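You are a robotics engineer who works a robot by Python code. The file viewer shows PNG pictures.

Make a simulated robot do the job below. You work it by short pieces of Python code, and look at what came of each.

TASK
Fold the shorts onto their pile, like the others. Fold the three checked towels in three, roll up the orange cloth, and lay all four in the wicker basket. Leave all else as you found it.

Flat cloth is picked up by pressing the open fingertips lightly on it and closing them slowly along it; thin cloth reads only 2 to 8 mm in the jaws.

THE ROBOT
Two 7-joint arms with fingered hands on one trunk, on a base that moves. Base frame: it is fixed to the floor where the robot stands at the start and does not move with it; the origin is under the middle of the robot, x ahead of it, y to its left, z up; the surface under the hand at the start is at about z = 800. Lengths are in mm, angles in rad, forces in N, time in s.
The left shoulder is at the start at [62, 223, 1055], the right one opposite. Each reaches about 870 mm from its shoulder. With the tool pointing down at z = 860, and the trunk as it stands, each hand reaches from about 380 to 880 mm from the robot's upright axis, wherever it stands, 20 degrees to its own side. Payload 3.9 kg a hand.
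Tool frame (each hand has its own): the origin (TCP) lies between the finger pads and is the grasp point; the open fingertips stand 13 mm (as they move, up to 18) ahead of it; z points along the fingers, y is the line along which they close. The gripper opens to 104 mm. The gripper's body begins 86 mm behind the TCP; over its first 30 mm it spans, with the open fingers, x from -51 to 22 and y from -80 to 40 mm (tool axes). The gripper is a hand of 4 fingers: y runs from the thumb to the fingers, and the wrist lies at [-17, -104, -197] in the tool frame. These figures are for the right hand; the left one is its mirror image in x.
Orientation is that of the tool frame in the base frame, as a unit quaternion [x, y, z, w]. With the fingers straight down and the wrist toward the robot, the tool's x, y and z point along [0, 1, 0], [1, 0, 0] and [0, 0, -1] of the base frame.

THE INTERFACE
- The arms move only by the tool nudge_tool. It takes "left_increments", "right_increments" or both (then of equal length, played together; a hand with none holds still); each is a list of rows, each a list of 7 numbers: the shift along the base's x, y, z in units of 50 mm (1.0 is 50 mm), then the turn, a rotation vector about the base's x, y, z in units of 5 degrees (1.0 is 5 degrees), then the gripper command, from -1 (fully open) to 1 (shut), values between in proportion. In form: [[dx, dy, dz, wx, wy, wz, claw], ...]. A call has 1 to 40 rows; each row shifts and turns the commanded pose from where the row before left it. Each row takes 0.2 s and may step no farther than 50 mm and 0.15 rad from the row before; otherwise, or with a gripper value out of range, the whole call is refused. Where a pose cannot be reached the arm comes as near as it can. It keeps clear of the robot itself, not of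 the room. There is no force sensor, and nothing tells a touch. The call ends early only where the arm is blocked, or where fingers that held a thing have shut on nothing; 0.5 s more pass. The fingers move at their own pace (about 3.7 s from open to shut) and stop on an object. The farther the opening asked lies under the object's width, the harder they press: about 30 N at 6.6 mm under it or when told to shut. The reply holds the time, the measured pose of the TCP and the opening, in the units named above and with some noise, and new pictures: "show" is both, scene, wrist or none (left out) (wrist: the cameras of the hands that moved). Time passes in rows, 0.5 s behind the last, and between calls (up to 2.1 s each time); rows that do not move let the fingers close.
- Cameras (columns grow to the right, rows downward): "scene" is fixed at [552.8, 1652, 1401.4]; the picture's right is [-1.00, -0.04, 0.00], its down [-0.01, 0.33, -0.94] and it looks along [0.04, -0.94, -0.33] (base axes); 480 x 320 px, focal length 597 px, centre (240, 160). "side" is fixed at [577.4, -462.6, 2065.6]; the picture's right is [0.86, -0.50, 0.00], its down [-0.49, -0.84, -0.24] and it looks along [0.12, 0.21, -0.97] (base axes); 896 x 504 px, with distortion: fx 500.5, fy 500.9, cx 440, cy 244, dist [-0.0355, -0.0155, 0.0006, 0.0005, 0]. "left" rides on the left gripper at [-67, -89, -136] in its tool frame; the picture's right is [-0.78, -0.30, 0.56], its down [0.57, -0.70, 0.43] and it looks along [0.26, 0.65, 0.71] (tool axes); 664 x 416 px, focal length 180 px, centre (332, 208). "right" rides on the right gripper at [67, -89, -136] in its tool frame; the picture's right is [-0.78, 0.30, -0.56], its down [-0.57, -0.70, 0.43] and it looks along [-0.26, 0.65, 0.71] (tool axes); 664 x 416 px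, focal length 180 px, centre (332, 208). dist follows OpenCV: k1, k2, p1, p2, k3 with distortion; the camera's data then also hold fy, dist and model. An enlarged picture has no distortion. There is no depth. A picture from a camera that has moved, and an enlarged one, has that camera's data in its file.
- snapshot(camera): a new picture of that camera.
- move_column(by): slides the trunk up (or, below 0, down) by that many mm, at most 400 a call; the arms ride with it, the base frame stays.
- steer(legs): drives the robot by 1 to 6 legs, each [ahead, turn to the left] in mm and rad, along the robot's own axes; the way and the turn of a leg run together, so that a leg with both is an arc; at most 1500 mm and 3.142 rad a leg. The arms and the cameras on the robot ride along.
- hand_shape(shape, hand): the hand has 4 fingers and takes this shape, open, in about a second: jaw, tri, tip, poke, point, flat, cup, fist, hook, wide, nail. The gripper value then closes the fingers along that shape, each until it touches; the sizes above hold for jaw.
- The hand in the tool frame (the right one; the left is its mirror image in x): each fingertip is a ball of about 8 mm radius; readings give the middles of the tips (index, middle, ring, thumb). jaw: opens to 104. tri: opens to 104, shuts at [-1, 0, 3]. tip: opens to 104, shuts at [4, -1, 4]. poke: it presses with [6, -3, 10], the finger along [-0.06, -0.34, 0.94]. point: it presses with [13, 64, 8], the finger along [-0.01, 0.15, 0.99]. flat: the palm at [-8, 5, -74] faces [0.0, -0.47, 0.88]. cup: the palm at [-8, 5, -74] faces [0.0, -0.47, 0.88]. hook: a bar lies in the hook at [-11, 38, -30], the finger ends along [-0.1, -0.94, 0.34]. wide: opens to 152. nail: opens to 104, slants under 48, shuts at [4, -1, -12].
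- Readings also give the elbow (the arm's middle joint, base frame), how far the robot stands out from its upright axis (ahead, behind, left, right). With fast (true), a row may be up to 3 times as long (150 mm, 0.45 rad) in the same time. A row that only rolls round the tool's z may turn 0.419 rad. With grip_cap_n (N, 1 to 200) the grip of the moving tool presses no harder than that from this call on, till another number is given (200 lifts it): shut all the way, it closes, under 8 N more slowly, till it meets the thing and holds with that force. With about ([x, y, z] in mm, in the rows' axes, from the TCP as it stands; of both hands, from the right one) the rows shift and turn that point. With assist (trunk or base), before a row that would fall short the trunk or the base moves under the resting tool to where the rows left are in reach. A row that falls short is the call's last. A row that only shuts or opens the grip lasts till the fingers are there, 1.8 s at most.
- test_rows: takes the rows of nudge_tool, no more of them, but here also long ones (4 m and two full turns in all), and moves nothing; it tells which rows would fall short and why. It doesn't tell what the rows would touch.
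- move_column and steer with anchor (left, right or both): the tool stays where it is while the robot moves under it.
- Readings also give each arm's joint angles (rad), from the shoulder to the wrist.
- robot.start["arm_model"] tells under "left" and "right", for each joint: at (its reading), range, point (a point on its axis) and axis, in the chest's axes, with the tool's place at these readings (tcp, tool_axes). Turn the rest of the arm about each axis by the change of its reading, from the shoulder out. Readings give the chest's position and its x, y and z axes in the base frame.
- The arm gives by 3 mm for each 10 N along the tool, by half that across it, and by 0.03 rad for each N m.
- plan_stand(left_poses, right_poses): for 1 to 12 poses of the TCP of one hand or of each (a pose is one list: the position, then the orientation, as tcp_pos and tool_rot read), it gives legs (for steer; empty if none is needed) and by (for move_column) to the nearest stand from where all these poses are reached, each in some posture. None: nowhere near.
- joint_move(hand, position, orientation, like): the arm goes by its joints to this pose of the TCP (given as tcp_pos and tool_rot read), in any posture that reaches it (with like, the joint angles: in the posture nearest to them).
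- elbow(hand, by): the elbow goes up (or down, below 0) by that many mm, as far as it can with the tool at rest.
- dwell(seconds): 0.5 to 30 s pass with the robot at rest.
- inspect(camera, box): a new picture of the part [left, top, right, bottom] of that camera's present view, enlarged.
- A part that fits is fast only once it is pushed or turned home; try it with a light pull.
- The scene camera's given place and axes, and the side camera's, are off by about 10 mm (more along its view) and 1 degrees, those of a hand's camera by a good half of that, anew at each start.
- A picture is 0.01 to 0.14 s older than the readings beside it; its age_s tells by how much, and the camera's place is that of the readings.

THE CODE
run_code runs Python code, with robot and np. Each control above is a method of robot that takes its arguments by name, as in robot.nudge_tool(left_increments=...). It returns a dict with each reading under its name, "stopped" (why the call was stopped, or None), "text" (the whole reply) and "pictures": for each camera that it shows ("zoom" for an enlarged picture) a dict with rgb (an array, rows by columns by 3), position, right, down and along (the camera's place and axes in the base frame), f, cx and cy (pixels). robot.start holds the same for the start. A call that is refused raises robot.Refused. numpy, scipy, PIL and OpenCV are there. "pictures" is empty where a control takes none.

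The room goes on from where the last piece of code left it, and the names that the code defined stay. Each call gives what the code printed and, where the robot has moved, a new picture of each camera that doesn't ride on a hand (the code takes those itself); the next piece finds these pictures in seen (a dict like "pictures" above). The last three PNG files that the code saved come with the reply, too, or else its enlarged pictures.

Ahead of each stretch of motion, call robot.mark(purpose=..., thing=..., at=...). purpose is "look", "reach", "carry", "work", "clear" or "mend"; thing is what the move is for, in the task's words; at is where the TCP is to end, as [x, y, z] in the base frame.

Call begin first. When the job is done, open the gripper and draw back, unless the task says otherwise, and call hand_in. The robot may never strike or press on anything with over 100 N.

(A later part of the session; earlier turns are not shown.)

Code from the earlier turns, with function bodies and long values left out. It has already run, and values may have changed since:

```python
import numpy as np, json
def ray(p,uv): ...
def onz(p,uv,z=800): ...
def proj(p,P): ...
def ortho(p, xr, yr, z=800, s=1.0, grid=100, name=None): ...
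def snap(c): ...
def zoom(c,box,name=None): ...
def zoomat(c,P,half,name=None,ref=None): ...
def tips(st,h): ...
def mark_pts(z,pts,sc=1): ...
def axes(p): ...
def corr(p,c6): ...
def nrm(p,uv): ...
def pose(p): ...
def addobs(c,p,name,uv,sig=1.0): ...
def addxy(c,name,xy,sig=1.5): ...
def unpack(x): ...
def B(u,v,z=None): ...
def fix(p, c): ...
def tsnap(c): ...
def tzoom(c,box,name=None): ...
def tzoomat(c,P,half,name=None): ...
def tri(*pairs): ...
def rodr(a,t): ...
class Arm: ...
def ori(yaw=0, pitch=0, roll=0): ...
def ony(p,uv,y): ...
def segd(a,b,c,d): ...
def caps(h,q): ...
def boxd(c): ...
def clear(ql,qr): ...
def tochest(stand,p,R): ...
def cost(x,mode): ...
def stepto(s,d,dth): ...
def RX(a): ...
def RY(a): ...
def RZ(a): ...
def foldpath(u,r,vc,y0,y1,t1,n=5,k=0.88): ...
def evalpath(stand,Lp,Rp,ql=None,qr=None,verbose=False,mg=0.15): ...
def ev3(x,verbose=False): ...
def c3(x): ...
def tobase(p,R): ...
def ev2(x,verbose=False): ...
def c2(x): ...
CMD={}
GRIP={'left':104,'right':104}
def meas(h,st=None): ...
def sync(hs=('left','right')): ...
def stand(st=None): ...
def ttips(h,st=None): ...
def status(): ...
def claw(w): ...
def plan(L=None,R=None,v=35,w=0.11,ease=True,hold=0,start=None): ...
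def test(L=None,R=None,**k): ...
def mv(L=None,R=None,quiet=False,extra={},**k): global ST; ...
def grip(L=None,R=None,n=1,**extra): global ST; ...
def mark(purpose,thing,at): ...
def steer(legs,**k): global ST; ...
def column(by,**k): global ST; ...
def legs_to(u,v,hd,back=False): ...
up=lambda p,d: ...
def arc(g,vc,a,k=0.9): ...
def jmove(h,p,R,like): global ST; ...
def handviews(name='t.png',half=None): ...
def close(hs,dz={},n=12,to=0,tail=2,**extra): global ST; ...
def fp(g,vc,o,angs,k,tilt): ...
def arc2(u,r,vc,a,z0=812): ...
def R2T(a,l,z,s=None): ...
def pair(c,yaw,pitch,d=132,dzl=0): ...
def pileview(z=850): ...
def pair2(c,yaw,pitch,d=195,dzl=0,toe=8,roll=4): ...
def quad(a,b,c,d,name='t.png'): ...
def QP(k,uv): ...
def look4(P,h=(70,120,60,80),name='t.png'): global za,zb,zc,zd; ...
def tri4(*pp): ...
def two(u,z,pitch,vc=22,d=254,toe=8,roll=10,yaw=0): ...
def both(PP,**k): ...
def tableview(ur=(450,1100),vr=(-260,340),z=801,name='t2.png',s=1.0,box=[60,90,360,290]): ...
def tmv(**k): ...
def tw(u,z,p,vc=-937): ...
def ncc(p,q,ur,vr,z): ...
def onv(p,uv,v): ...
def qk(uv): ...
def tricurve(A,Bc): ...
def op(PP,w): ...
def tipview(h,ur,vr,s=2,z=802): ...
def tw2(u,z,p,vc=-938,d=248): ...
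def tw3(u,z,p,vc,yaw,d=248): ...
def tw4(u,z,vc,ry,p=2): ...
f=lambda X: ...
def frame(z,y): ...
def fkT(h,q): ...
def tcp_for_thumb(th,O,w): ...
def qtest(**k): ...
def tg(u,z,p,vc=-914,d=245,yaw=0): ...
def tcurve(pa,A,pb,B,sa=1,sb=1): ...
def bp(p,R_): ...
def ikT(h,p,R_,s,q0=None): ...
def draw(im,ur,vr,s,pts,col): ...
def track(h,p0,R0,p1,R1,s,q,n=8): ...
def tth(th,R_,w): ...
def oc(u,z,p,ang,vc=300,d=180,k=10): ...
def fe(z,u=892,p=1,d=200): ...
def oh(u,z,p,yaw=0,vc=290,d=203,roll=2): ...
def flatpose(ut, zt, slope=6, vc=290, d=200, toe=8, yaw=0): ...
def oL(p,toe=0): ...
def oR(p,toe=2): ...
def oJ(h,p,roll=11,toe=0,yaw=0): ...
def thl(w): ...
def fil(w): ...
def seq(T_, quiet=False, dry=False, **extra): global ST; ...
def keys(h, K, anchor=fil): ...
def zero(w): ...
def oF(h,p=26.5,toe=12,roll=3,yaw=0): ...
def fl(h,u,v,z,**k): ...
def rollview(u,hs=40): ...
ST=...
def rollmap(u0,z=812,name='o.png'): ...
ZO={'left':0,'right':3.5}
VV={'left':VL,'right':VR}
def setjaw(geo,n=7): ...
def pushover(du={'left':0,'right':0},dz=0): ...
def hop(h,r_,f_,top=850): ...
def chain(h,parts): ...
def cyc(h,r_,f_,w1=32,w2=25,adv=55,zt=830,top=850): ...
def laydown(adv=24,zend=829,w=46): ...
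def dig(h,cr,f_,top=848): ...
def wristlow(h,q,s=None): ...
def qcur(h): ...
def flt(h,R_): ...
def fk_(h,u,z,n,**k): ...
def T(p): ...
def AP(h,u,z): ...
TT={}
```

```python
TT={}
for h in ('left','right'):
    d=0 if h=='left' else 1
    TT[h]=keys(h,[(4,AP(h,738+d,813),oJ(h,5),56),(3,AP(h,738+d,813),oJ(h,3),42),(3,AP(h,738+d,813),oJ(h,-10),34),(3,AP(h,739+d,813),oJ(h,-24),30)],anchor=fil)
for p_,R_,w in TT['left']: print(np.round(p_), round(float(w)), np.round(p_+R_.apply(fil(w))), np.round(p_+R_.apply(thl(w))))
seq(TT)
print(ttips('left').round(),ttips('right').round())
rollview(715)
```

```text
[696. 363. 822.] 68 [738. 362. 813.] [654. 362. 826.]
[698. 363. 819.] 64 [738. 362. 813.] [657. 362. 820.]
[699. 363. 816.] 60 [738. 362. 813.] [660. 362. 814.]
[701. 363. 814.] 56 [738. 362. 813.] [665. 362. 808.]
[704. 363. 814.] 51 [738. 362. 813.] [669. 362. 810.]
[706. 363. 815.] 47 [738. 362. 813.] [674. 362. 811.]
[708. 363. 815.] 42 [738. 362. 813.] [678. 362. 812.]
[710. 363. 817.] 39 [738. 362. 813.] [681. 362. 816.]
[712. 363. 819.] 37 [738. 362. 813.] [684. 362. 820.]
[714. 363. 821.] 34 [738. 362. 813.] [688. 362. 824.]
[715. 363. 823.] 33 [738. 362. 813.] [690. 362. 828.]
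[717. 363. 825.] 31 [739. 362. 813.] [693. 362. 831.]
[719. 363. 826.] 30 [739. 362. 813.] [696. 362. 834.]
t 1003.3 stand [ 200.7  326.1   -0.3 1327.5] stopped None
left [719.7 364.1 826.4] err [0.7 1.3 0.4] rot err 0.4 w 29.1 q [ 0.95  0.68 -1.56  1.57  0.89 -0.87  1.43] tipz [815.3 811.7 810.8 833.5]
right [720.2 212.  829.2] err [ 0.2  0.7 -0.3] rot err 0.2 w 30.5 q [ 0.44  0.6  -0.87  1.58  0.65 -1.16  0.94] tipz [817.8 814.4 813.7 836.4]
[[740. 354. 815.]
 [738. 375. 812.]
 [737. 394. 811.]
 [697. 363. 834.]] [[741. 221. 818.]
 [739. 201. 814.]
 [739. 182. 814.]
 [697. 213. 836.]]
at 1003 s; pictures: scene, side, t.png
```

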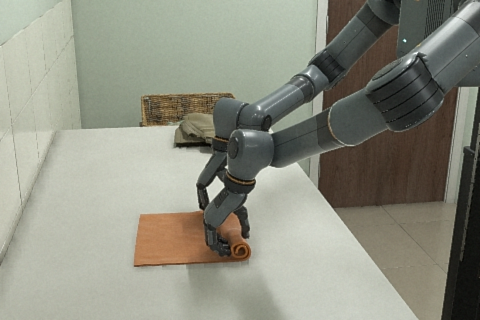

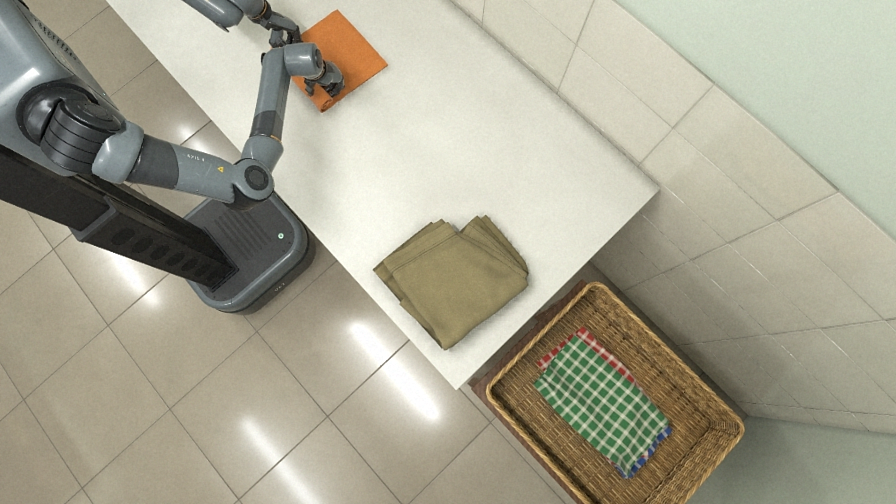

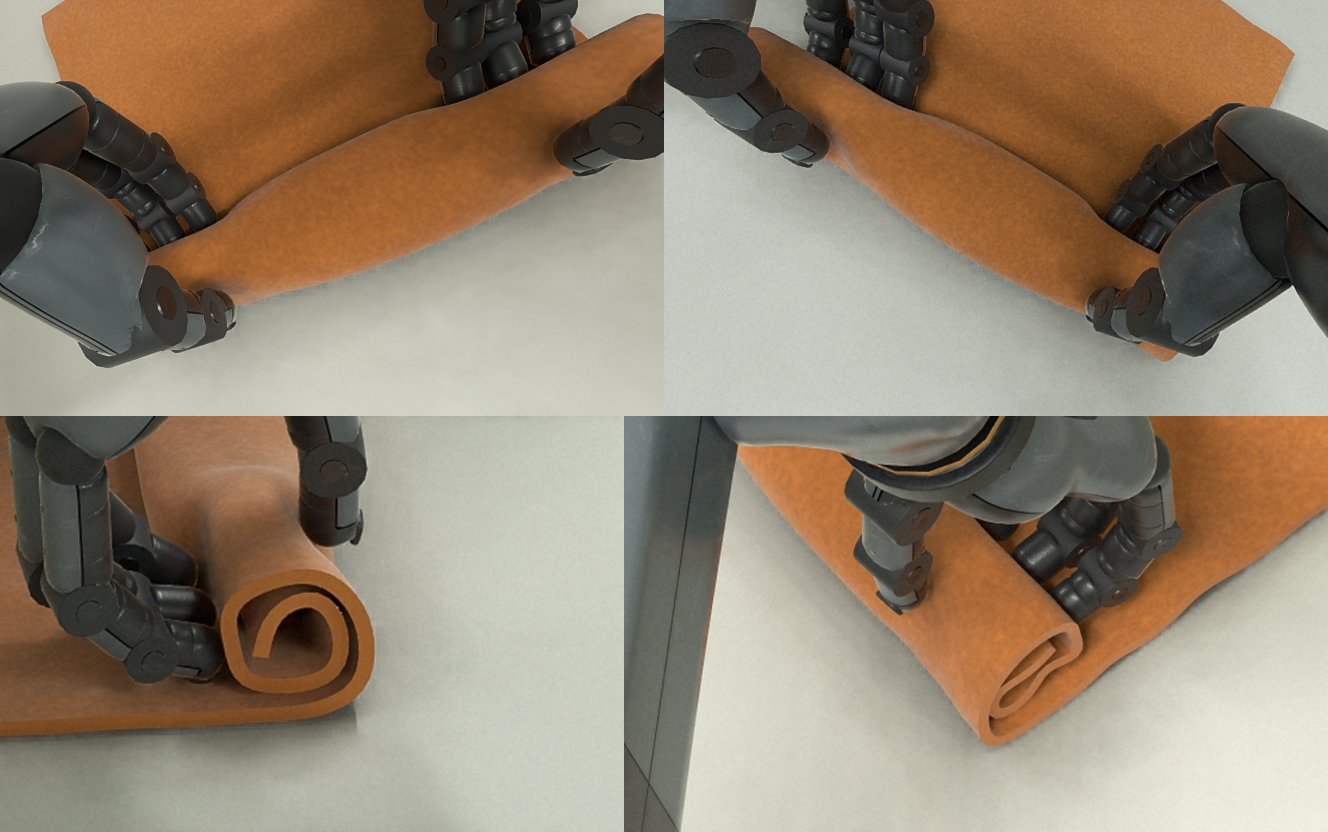

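```python
TT={}
for h in ('left','right'):
    TT[h]=keys(h,[(3,AP(h,708,832),oJ(h,-16),44),(6,AP(h,738,830),oJ(h,-10),52)],anchor=thl)
for p_,R_,w in TT['left']: print(np.round(p_), round(float(w)), np.round(p_+R_.apply(fil(w))), np.round(p_+R_.apply(thl(w))))
seq(TT)
print(ttips('left').round(),ttips('right').round())
rollview(740)
```

```text
[725. 363. 825.] 35 [748. 362. 813.] [700. 362. 833.]
[732. 362. 825.] 39 [757. 362. 813.] [704. 362. 833.]
[738. 362. 825.] 44 [767. 362. 813.] [708. 362. 832.]
[743. 362. 825.] 45 [773. 362. 813.] [712. 362. 832.]
[749. 362. 825.] 47 [779. 362. 814.] [717. 362. 831.]
[754. 362. 825.] 48 [785. 362. 814.] [722. 362. 831.]
[760. 362. 825.] 49 [792. 362. 815.] [727. 362. 830.]
[766. 362. 825.] 51 [799. 362. 815.] [732. 362. 830.]
[773. 362. 826.] 52 [806. 362. 816.] [738. 362. 830.]
t 1005.6 stand [ 200.4  326.2   -0.3 1327. ] stopped None
left [773.9 364.  826.3] err [1.1 1.6 0.5] rot err 0.5 w 50.7 q [ 0.9   0.64 -1.54  1.47  0.55 -0.77  1.56] tipz [818.2 814.3 813.9 829.9]
right [773.1 212.  829. ] err [ 0.3  0.3 -0.3] rot err 0.8 w 50.4 q [ 0.44  0.57 -0.9   1.51  0.44 -0.95  0.99] tipz [821.3 816.9 816.8 832.4]
[[807. 354. 818.]
 [805. 374. 814.]
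 [805. 395. 814.]
 [739. 363. 830.]] [[806. 223. 821.]
 [804. 202. 817.]
 [805. 181. 817.]
 [739. 212. 832.]]
at 1006 s; pictures: scene, side, t.png
```

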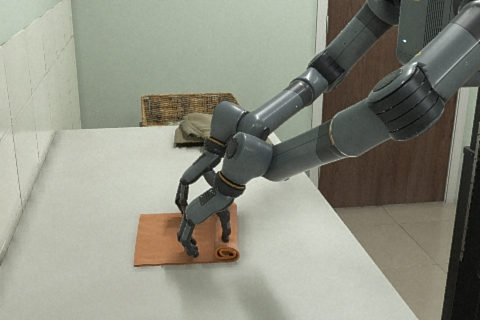

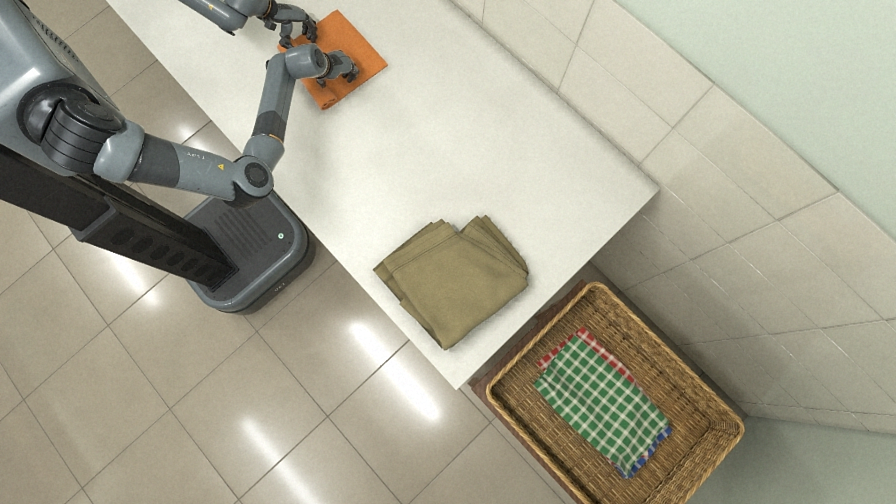

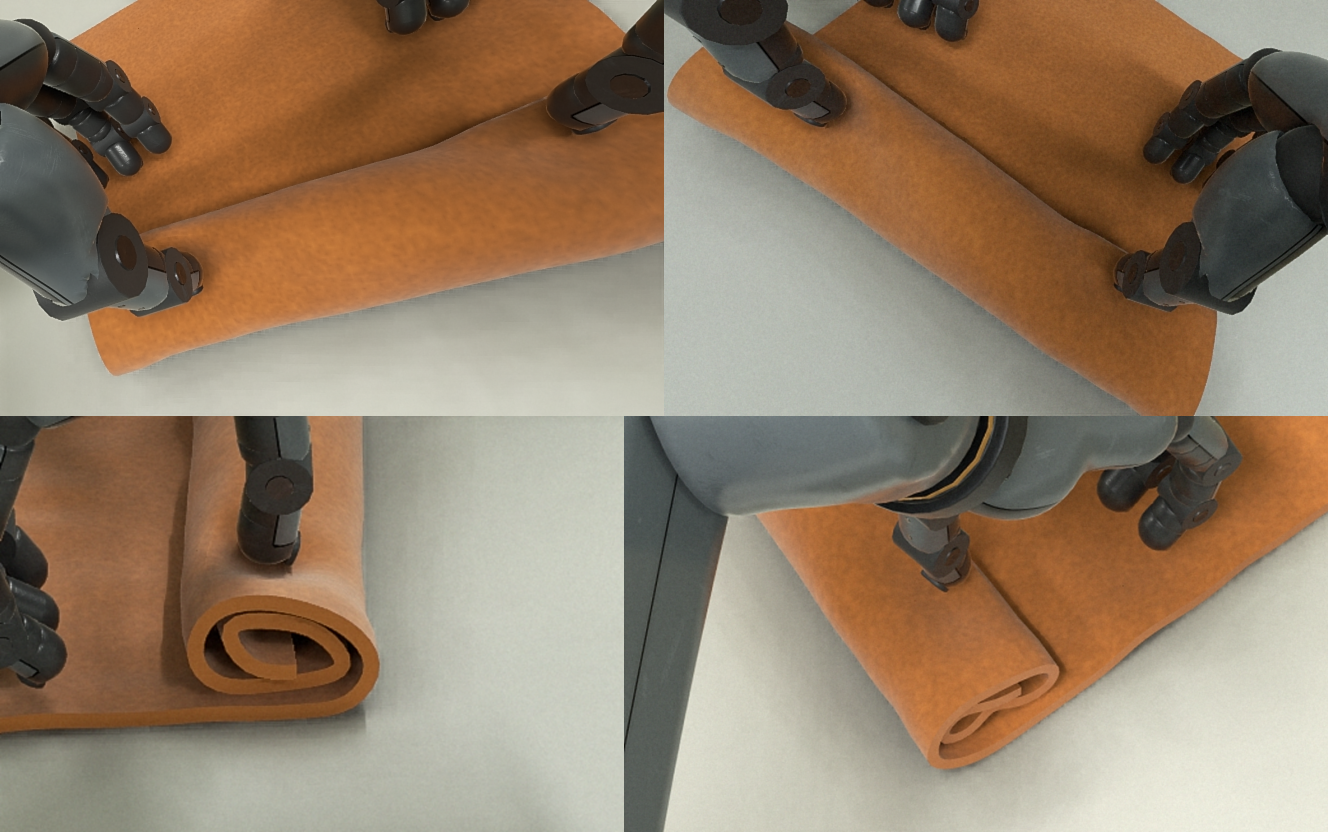

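```python
rollmap(740)
from PIL import Image
a=tzoomat('side',[725,165,815],45,'z1.png')
b=tzoomat('scene',[735,412,815],45,'z2.png')
```

```text
at 1006 s; pictures: o.png, z1.png, z2.png
```

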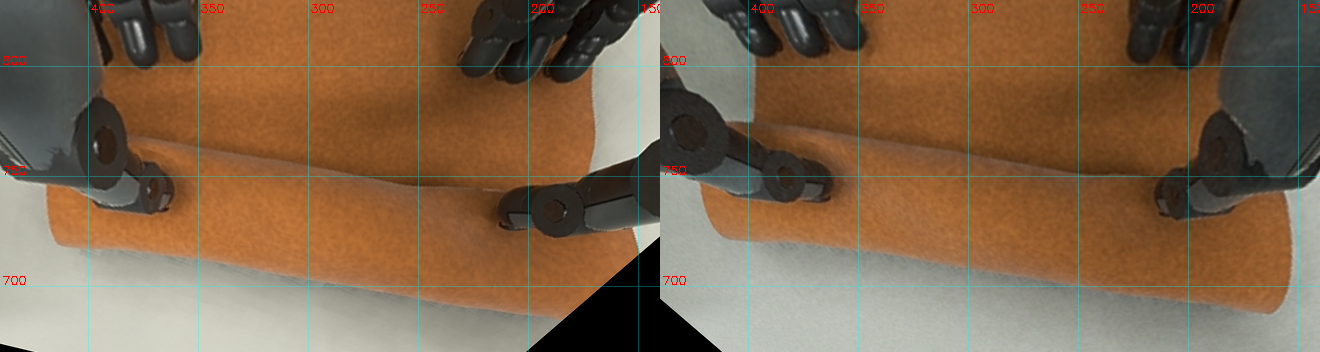

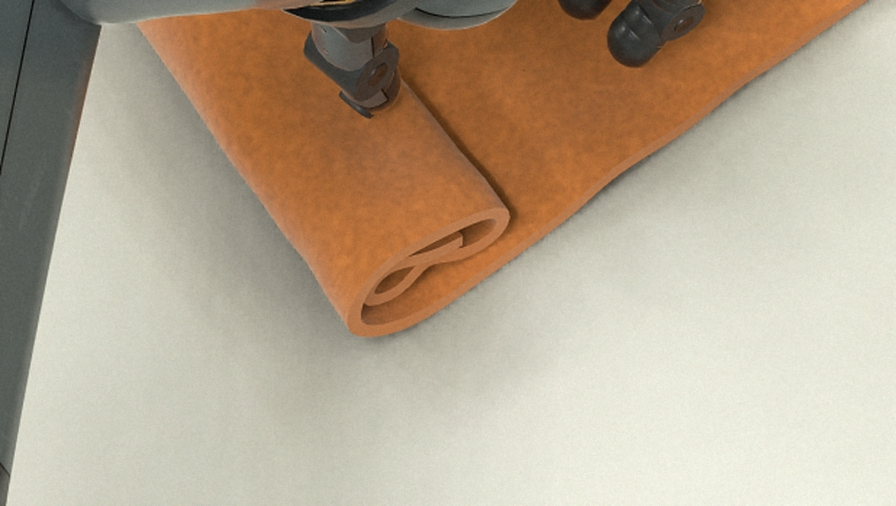

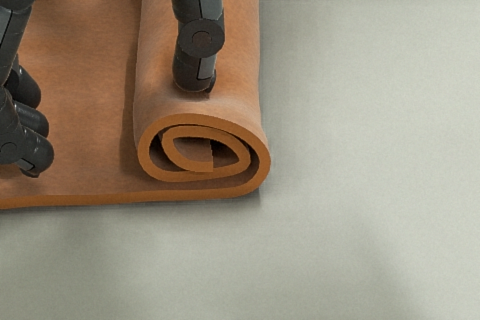

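```python
from scipy.interpolate import PchipInterpolator as PC
def tfnow(h):
    p_,R_=CMD[h]; w=GRIP[h]
    a=p_+R_.apply(thl(w)); b=p_+R_.apply(fil(w))
    return (a[0],a[2]-ZO[h]),(b[0],b[2]-ZO[h])
def tf(h,K,v=None,show=False):
    a,b=tfnow(h); t=np.r_[0,np.cumsum([k[0] for k in K])]
    A_=np.array([a]+[k[1] for k in K],float); B2=np.array([b]+[k[2] for k in K],float)
    tt=np.arange(1,t[-1]+1); A_=PC(t,A_)(tt); B2=PC(t,B2)(tt); out=[]; w0=GRIP[h]
    for a,b in zip(A_,B2):
        d=b-a; L_=np.hypot(*d); w=L_-17.5; p=np.degrees(np.arctan2(d[1],d[0])+np.arcsin(1.9/L_))
        R_=oJ(h,p); pos=np.array([a[0],VV[h] if v is None else v,a[1]+ZO[h]])-R_.apply(thl(w))
        if show: print(a.round(),b.round(),'p',round(p),'w',round(w), '!' if abs(w-w0)>6 else '')
        out.append((pos,R_,w)); w0=w
    return out
def hold(h,n): return [(CMD[h][0].copy(),CMD[h][1],GRIP[h])]*n
mark('mend','orange cloth',[735,212,826])
XR=tf('right',[(2,(734,846),(800,826)),(5,(681,845),(768,824)),(3,(679,807.5),(758,813.5)),(3,(696,809),(758,813)),(5,(720,823),(758,813))],show=True)
seq({'right':XR})
print(ttips('right').round())
rollview(740)
```

```text
[737. 841.] [804. 823.] p -13 w 52 
[734. 846.] [800. 826.] p -15 w 51 
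[727. 846.] [795. 826.] p -15 w 54 
[714. 846.] [788. 826.] p -14 w 59 
[699. 846.] [780. 825.] p -13 w 66 !
[687. 845.] [773. 825.] p -12 w 72 
[681. 845.] [768. 824.] p -12 w 72 
[680. 835.] [764. 821.] p -8 w 67 
[679. 817.] [760. 816.] p 1 w 63 
[679. 808.] [758. 814.] p 6 w 62 
[682. 808.] [758. 813.] p 6 w 58 
[689. 808.] [758. 813.] p 6 w 51 !
[696. 809.] [758. 813.] p 5 w 45 !
[701. 810.] [758. 813.] p 5 w 39 
[706. 812.] [758. 813.] p 3 w 34 
[711. 815.] [758. 813.] p -1 w 30 
[716. 819.] [758. 813.] p -5 w 25 
[720. 823.] [758. 813.] p -12 w 22 
Traceback (most recent call last):
  File "code365", line 19, in <module>
    seq({'right':XR})
    ~~~^^^^^^^^^^^^^^
  File "code327", line 17, in seq
    ST=robot.nudge_tool(**a,**extra)
Refused: row 9 steps farther than a row can; nothing moved
at 1006 s; pictures: scene, side
```

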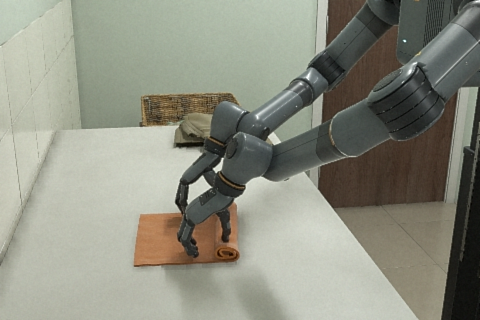

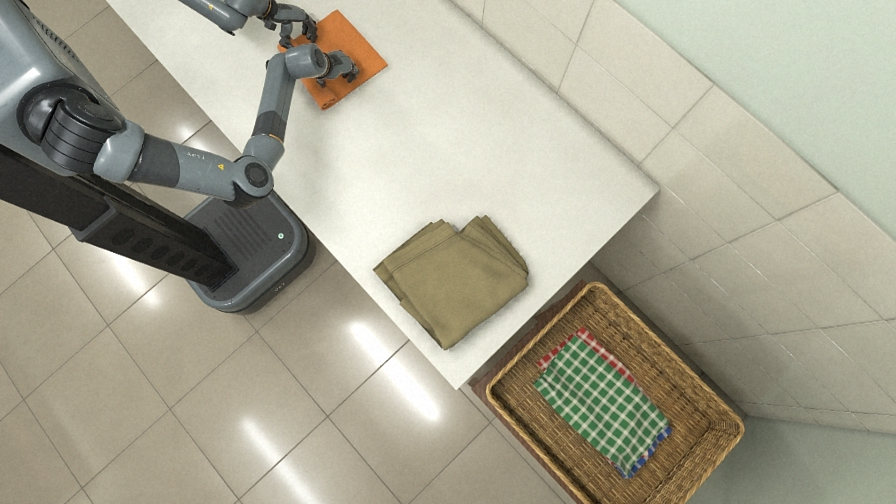

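```python
XR=tf('right',[(2,(734,846),(800,826)),(5,(682,845),(766,826)),(4,(679,807.5),(757,813.5)),(4,(696,810),(757,813)),(3,(708,819),(757,813)),(3,(719,825),(757,813))],show=True)
seq({'right':XR})
print(ttips('right').round())
rollview(740)
```

```text
[737. 841.] [804. 823.] p -13 w 52 
[734. 846.] [800. 826.] p -15 w 51 
[727. 846.] [794. 826.] p -15 w 53 
[714. 846.] [787. 826.] p -14 w 58 
[700. 846.] [778. 826.] p -13 w 64 
[688. 845.] [771. 826.] p -12 w 68 
[682. 845.] [766. 826.] p -11 w 69 
[681. 839.] [763. 824.] p -9 w 66 
[680. 826.] [760. 820.] p -3 w 63 
[679. 813.] [758. 816.] p 3 w 61 
[679. 808.] [757. 814.] p 6 w 61 
[681. 808.] [757. 813.] p 6 w 59 
[685. 808.] [757. 813.] p 5 w 54 
[691. 809.] [757. 813.] p 5 w 49 
[696. 810.] [757. 813.] p 5 w 44 
[700. 812.] [757. 813.] p 3 w 39 
[704. 816.] [757. 813.] p -1 w 35 
[708. 819.] [757. 813.] p -5 w 32 
[712. 821.] [757. 813.] p -8 w 28 
[715. 823.] [757. 813.] p -11 w 25 
[719. 825.] [757. 813.] p -15 w 22 
t 1010.3 stand [ 200.2  326.1   -0.3 1326.8] stopped None
left [773.7 364.  826.3] err [0.9 1.7 0.5] rot err 0.4 w 51.0 q [ 0.9   0.64 -1.54  1.47  0.55 -0.77  1.56] tipz [818.2 814.3 813.9 829.8]
right [738.9 212.5 825.1] err [-0.1  0.9 -0.1] rot err 0.3 w 20.2 q [ 0.4   0.61 -0.9   1.6   0.48 -1.02  1.  ] tipz [818.8 815.1 814.6 827.2]
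[[755. 220. 819.]
 [755. 203. 815.]
 [753. 182. 815.]
 [729. 213. 827.]]
at 1010 s; pictures: scene, side, t.png
```

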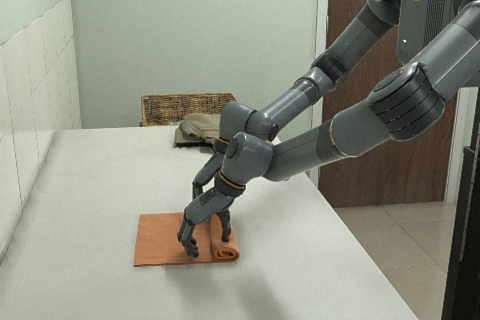

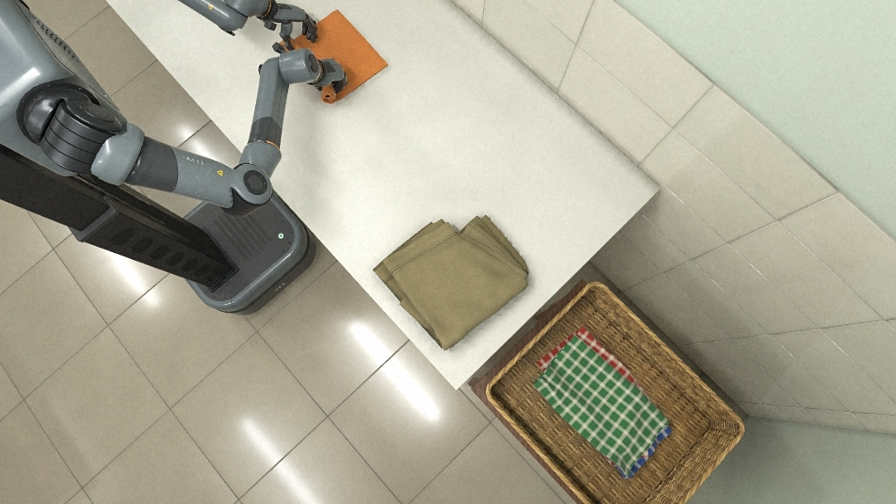

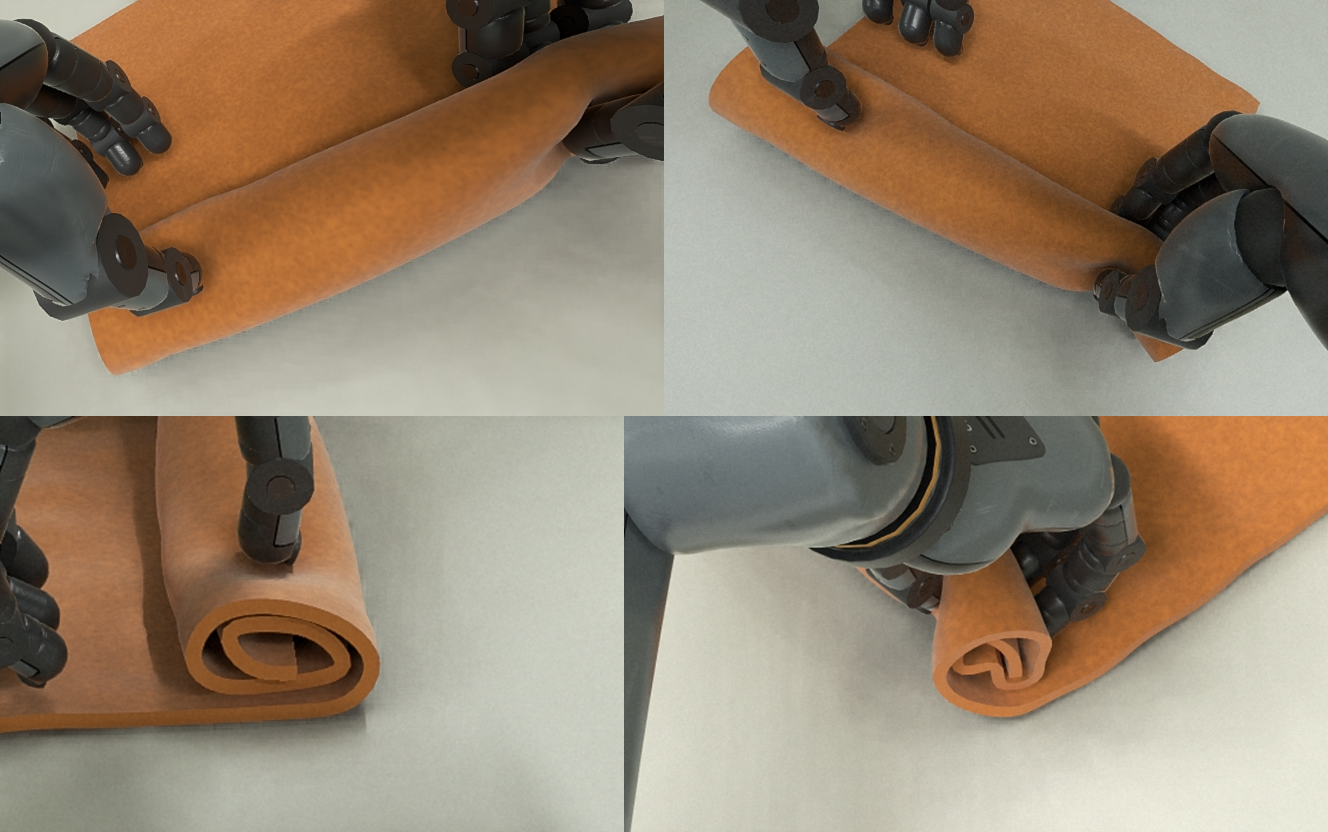

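```python
mark('work','orange cloth',[805,287,826])
XR=tf('right',[(2,(729,828),(764,813)),(4,(747,827),(802,814)),(6,(776,828),(840,820))],show=True)
XL=tf('left',[(2,(738,830),(806,816)),(4,(747,828.5),(815,817)),(6,(776,828),(842,820))])
seq({'left':XL,'right':XR})
print(ttips('left').round(),ttips('right').round())
rollmap(770);rollview(765)
```

```text
[724. 827.] [760. 813.] p -19 w 21 
[729. 828.] [764. 813.] p -20 w 21 
[734. 828.] [771. 813.] p -19 w 23 
[738. 828.] [782. 813.] p -16 w 28 
[742. 827.] [793. 814.] p -13 w 34 !
[747. 827.] [802. 814.] p -11 w 39 
[752. 827.] [810. 815.] p -10 w 42 
[756. 827.] [817. 815.] p -9 w 44 
[761. 827.] [823. 816.] p -8 w 46 
[766. 827.] [830. 817.] p -7 w 47 
[771. 828.] [835. 819.] p -6 w 47 
[776. 828.] [840. 820.] p -5 w 47 
t 1013.2 stand [ 200.2  326.    -0.3 1327.7] stopped None
left [810.2 364.1 827.9] err [0.7 1.7 1.1] rot err 0.6 w 48.7 q [ 0.91  0.59 -1.54  1.35  0.48 -0.7   1.58] tipz [822.3 818.6 818.6 828.5]
right [808.4 211.6 830. ] err [-0.1 -0.1 -0.3] rot err 0.7 w 46.8 q [ 0.5   0.54 -0.92  1.4   0.4  -0.85  0.99] tipz [825.  820.8 820.4 830.4]
[[842. 354. 822.]
 [841. 374. 819.]
 [842. 396. 819.]
 [777. 364. 828.]] [[839. 222. 825.]
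 [840. 202. 821.]
 [838. 180. 820.]
 [776. 213. 830.]]
at 1013 s; pictures: scene, side, o.png, t.png
```

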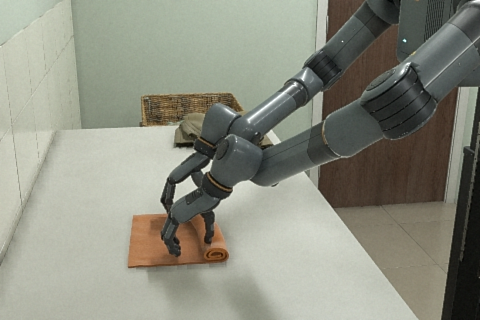

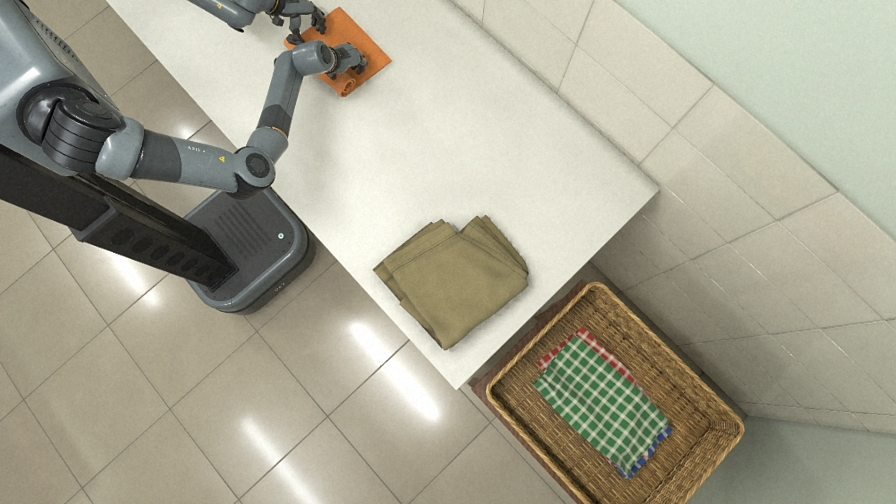

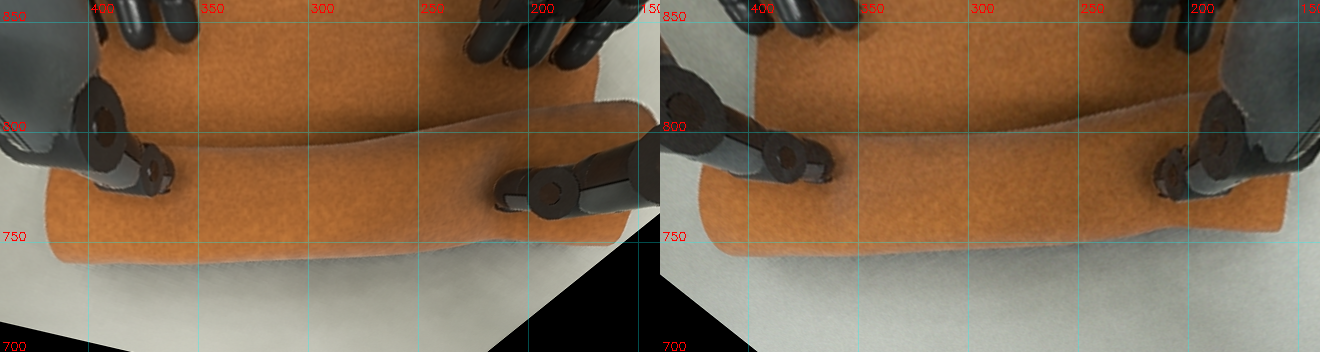

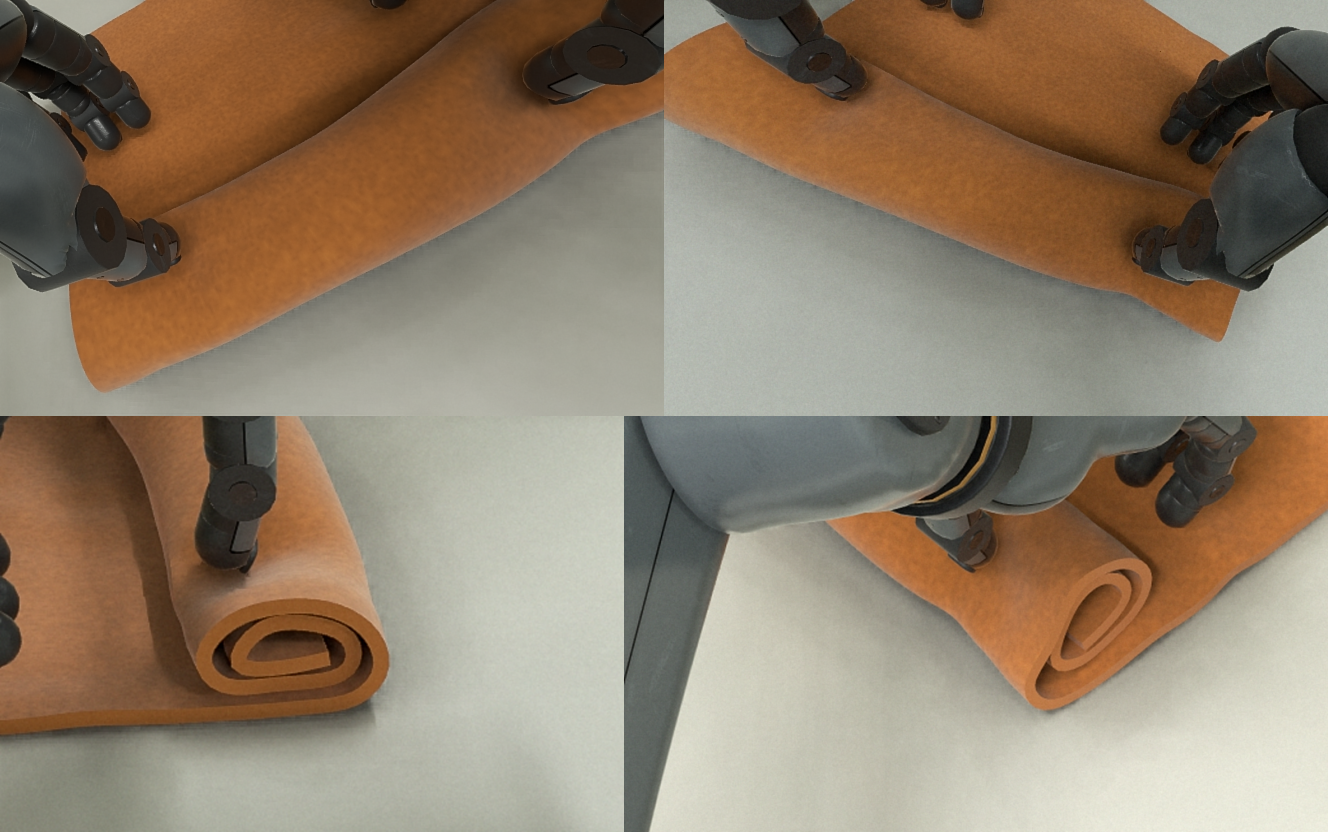

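```python
XR=tf('right',[(3,(790,830),(851,822)),(2,(788,851),(850,823)),(4,(752,851),(829,814)),(7,(719,836),(797,813))],show=True)
XL=tf('left',[(3,(777,838),(842,822)),(2,(772,850),(836,822)),(4,(745,850),(818,814)),(7,(719,836),(797,813))])
seq({'left':XL,'right':XR})
print(ttips('left').round(),ttips('right').round())
rollmap(770);rollview(765)
```

```text
[783. 828.] [846. 821.] p -5 w 45 
[788. 829.] [850. 821.] p -5 w 44 
[790. 830.] [851. 822.] p -6 w 44 
[789. 841.] [851. 823.] p -15 w 46 
[788. 851.] [850. 823.] p -23 w 51 
[783. 851.] [847. 822.] p -23 w 53 
[772. 851.] [842. 819.] p -24 w 59 
[761. 851.] [835. 816.] p -24 w 65 
[752. 851.] [829. 814.] p -24 w 68 
[746. 851.] [824. 814.] p -24 w 69 
[740. 849.] [819. 814.] p -23 w 70 
[734. 848.] [815. 813.] p -22 w 70 
[729. 845.] [810. 813.] p -20 w 69 
[725. 843.] [806. 813.] p -19 w 68 
[722. 839.] [801. 813.] p -17 w 66 
[719. 836.] [797. 813.] p -15 w 64 
Traceback (most recent call last):
  File "code368", line 3, in <module>
    seq({'left':XL,'right':XR})
    ~~~^^^^^^^^^^^^^^^^^^^^^^^^
  File "code327", line 17, in seq
    ST=robot.nudge_tool(**a,**extra)
Refused: row 4 steps farther than a row can; nothing moved
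at 1013 s; pictures: scene, side
```

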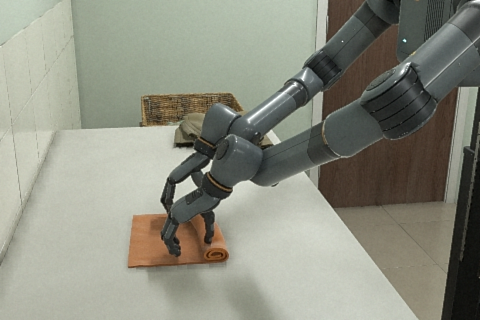

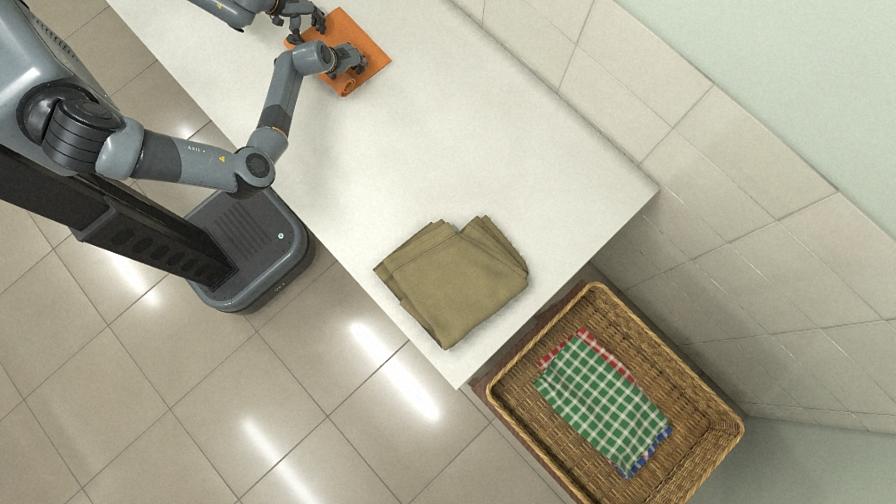

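```python
XR=tf('right',[(3,(790,830),(851,822)),(3,(787,851),(850,829)),(4,(752,851),(829,814)),(7,(719,836),(797,813))])
XL=tf('left',[(3,(777,838),(842,824)),(3,(770,850),(836,826)),(4,(745,850),(818,814)),(7,(719,836),(797,813))])
seq({'left':XL,'right':XR})
print(ttips('left').round(),ttips('right').round())
rollmap(770);rollview(765)
```

```text
t 1017.1 stand [ 199.9  326.2   -0.3 1326.9] stopped None
left [759.8 364.5 828.4] err [0.8 2.2 1.2] rot err 0.3 w 63.0 q [ 0.95  0.66 -1.57  1.5   0.69 -0.78  1.52] tipz [815.7 812.4 810.5 835.9]
right [759.  212.1 830.7] err [0.  0.4 0. ] rot err 0.5 w 64.1 q [ 0.48  0.6  -0.92  1.53  0.55 -1.01  0.98] tipz [818.8 814.  814.4 838.9]
[[797. 354. 816.]
 [796. 374. 812.]
 [796. 396. 811.]
 [722. 364. 836.]] [[796. 223. 819.]
 [796. 203. 814.]
 [794. 180. 814.]
 [718. 213. 839.]]
at 1017 s; pictures: scene, side, o.png, t.png
```

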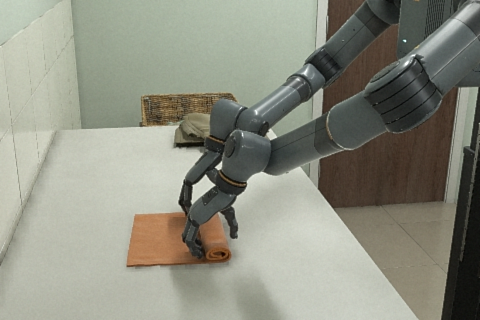

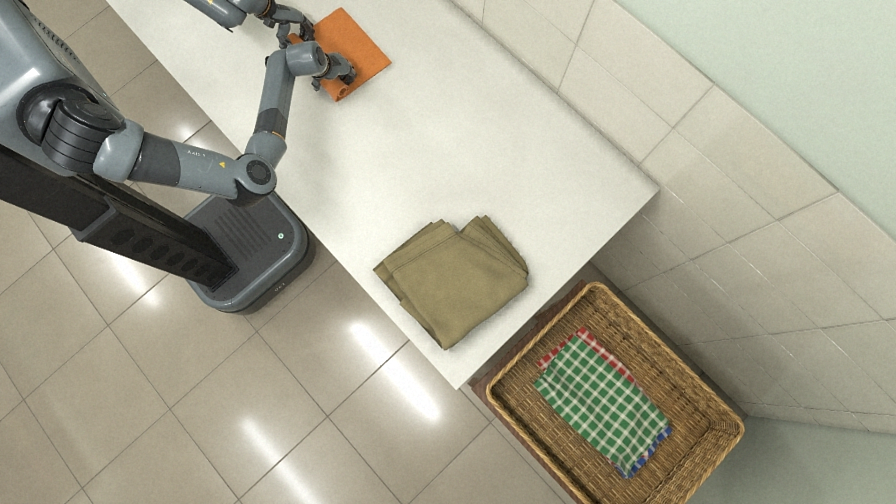

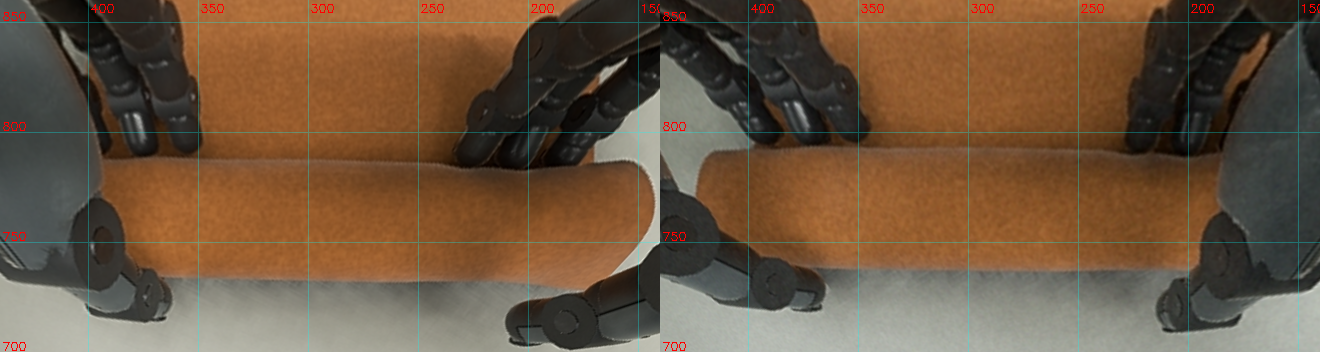

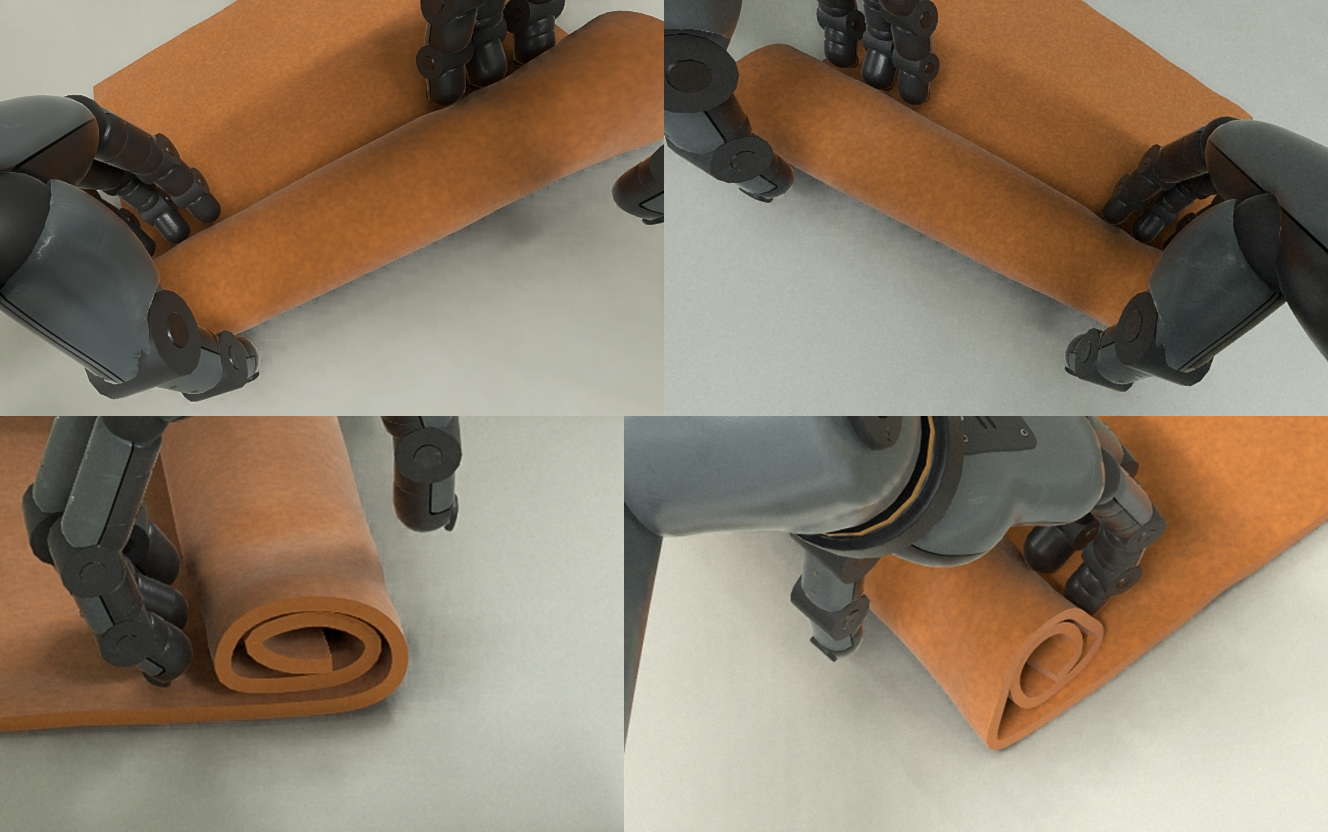

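```python
def turn(r_,f_,w=24,zs=824,zp=828,ze=831,adv=66):
    t1=f_-np.sqrt((w+17.5)**2-(zs-813)**2)
    return [(4,(r_-13,807.5),(f_,813.3)),(4,(r_+2,810),(f_,813)),(3,((r_+2+t1)/2+1,818),(f_,813)),(2,(t1,zs),(f_,813)),
            (2,(t1+9,zp),(f_+7,813)),(4,(t1+27,zp),(f_+44,814)),(8,(t1+adv,ze),(t1+adv+62,821))]
K=turn(729,790)
XL=tf('left',K,show=True); XR=tf('right',K)
seq({'left':XL,'right':XR})
print(ttips('left').round(),ttips('right').round())
rollmap(810);rollview(805)
```

```text
[717. 825.] [794. 813.] p -8 w 61 
[716. 816.] [792. 813.] p -1 w 58 
[716. 810.] [791. 813.] p 4 w 57 
[716. 808.] [790. 813.] p 6 w 57 
[718. 808.] [790. 813.] p 6 w 55 
[722. 808.] [790. 813.] p 6 w 51 
[727. 809.] [790. 813.] p 5 w 46 
[731. 810.] [790. 813.] p 5 w 42 
[734. 812.] [790. 813.] p 3 w 38 
[738. 815.] [790. 813.] p 0 w 35 
[741. 818.] [790. 813.] p -4 w 31 
[746. 821.] [790. 813.] p -8 w 28 
[750. 824.] [790. 813.] p -13 w 24 
[754. 827.] [792. 813.] p -17 w 23 
[759. 828.] [797. 813.] p -19 w 23 
[763. 828.] [804. 813.] p -18 w 26 
[768. 828.] [814. 813.] p -15 w 31 
[772. 828.] [825. 814.] p -13 w 37 
[777. 828.] [834. 814.] p -12 w 41 
[782. 828.] [841. 814.] p -11 w 43 
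[786. 828.] [848. 815.] p -10 w 45 
[791. 829.] [854. 816.] p -10 w 47 
[796. 829.] [860. 817.] p -9 w 48 
[801. 829.] [866. 818.] p -9 w 48 
[806. 830.] [870. 819.] p -8 w 48 
[811. 830.] [875. 820.] p -8 w 47 
[816. 831.] [878. 821.] p -7 w 45 
t 1023.0 stand [ 199.8  326.2   -0.3 1326.4] stopped None
left [848.5 364.4 829.8] err [0.8 2.  1. ] rot err 0.3 w 45.9 q [ 1.01  0.51 -1.59  1.16  0.71 -0.63  1.44] tipz [823.6 819.  819.9 830.8]
right [847.5 212.4 831.9] err [-0.1  0.7 -0.4] rot err 0.3 w 45.9 q [ 0.64  0.48 -0.94  1.2   0.55 -0.82  0.92] tipz [825.5 821.9 820.5 833.3]
[[879. 354. 824.]
 [879. 374. 819.]
 [879. 396. 820.]
 [817. 364. 831.]] [[877. 223. 825.]
 [877. 202. 822.]
 [878. 181. 821.]
 [816. 213. 833.]]
at 1023 s; pictures: scene, side, o.png, t.png
```

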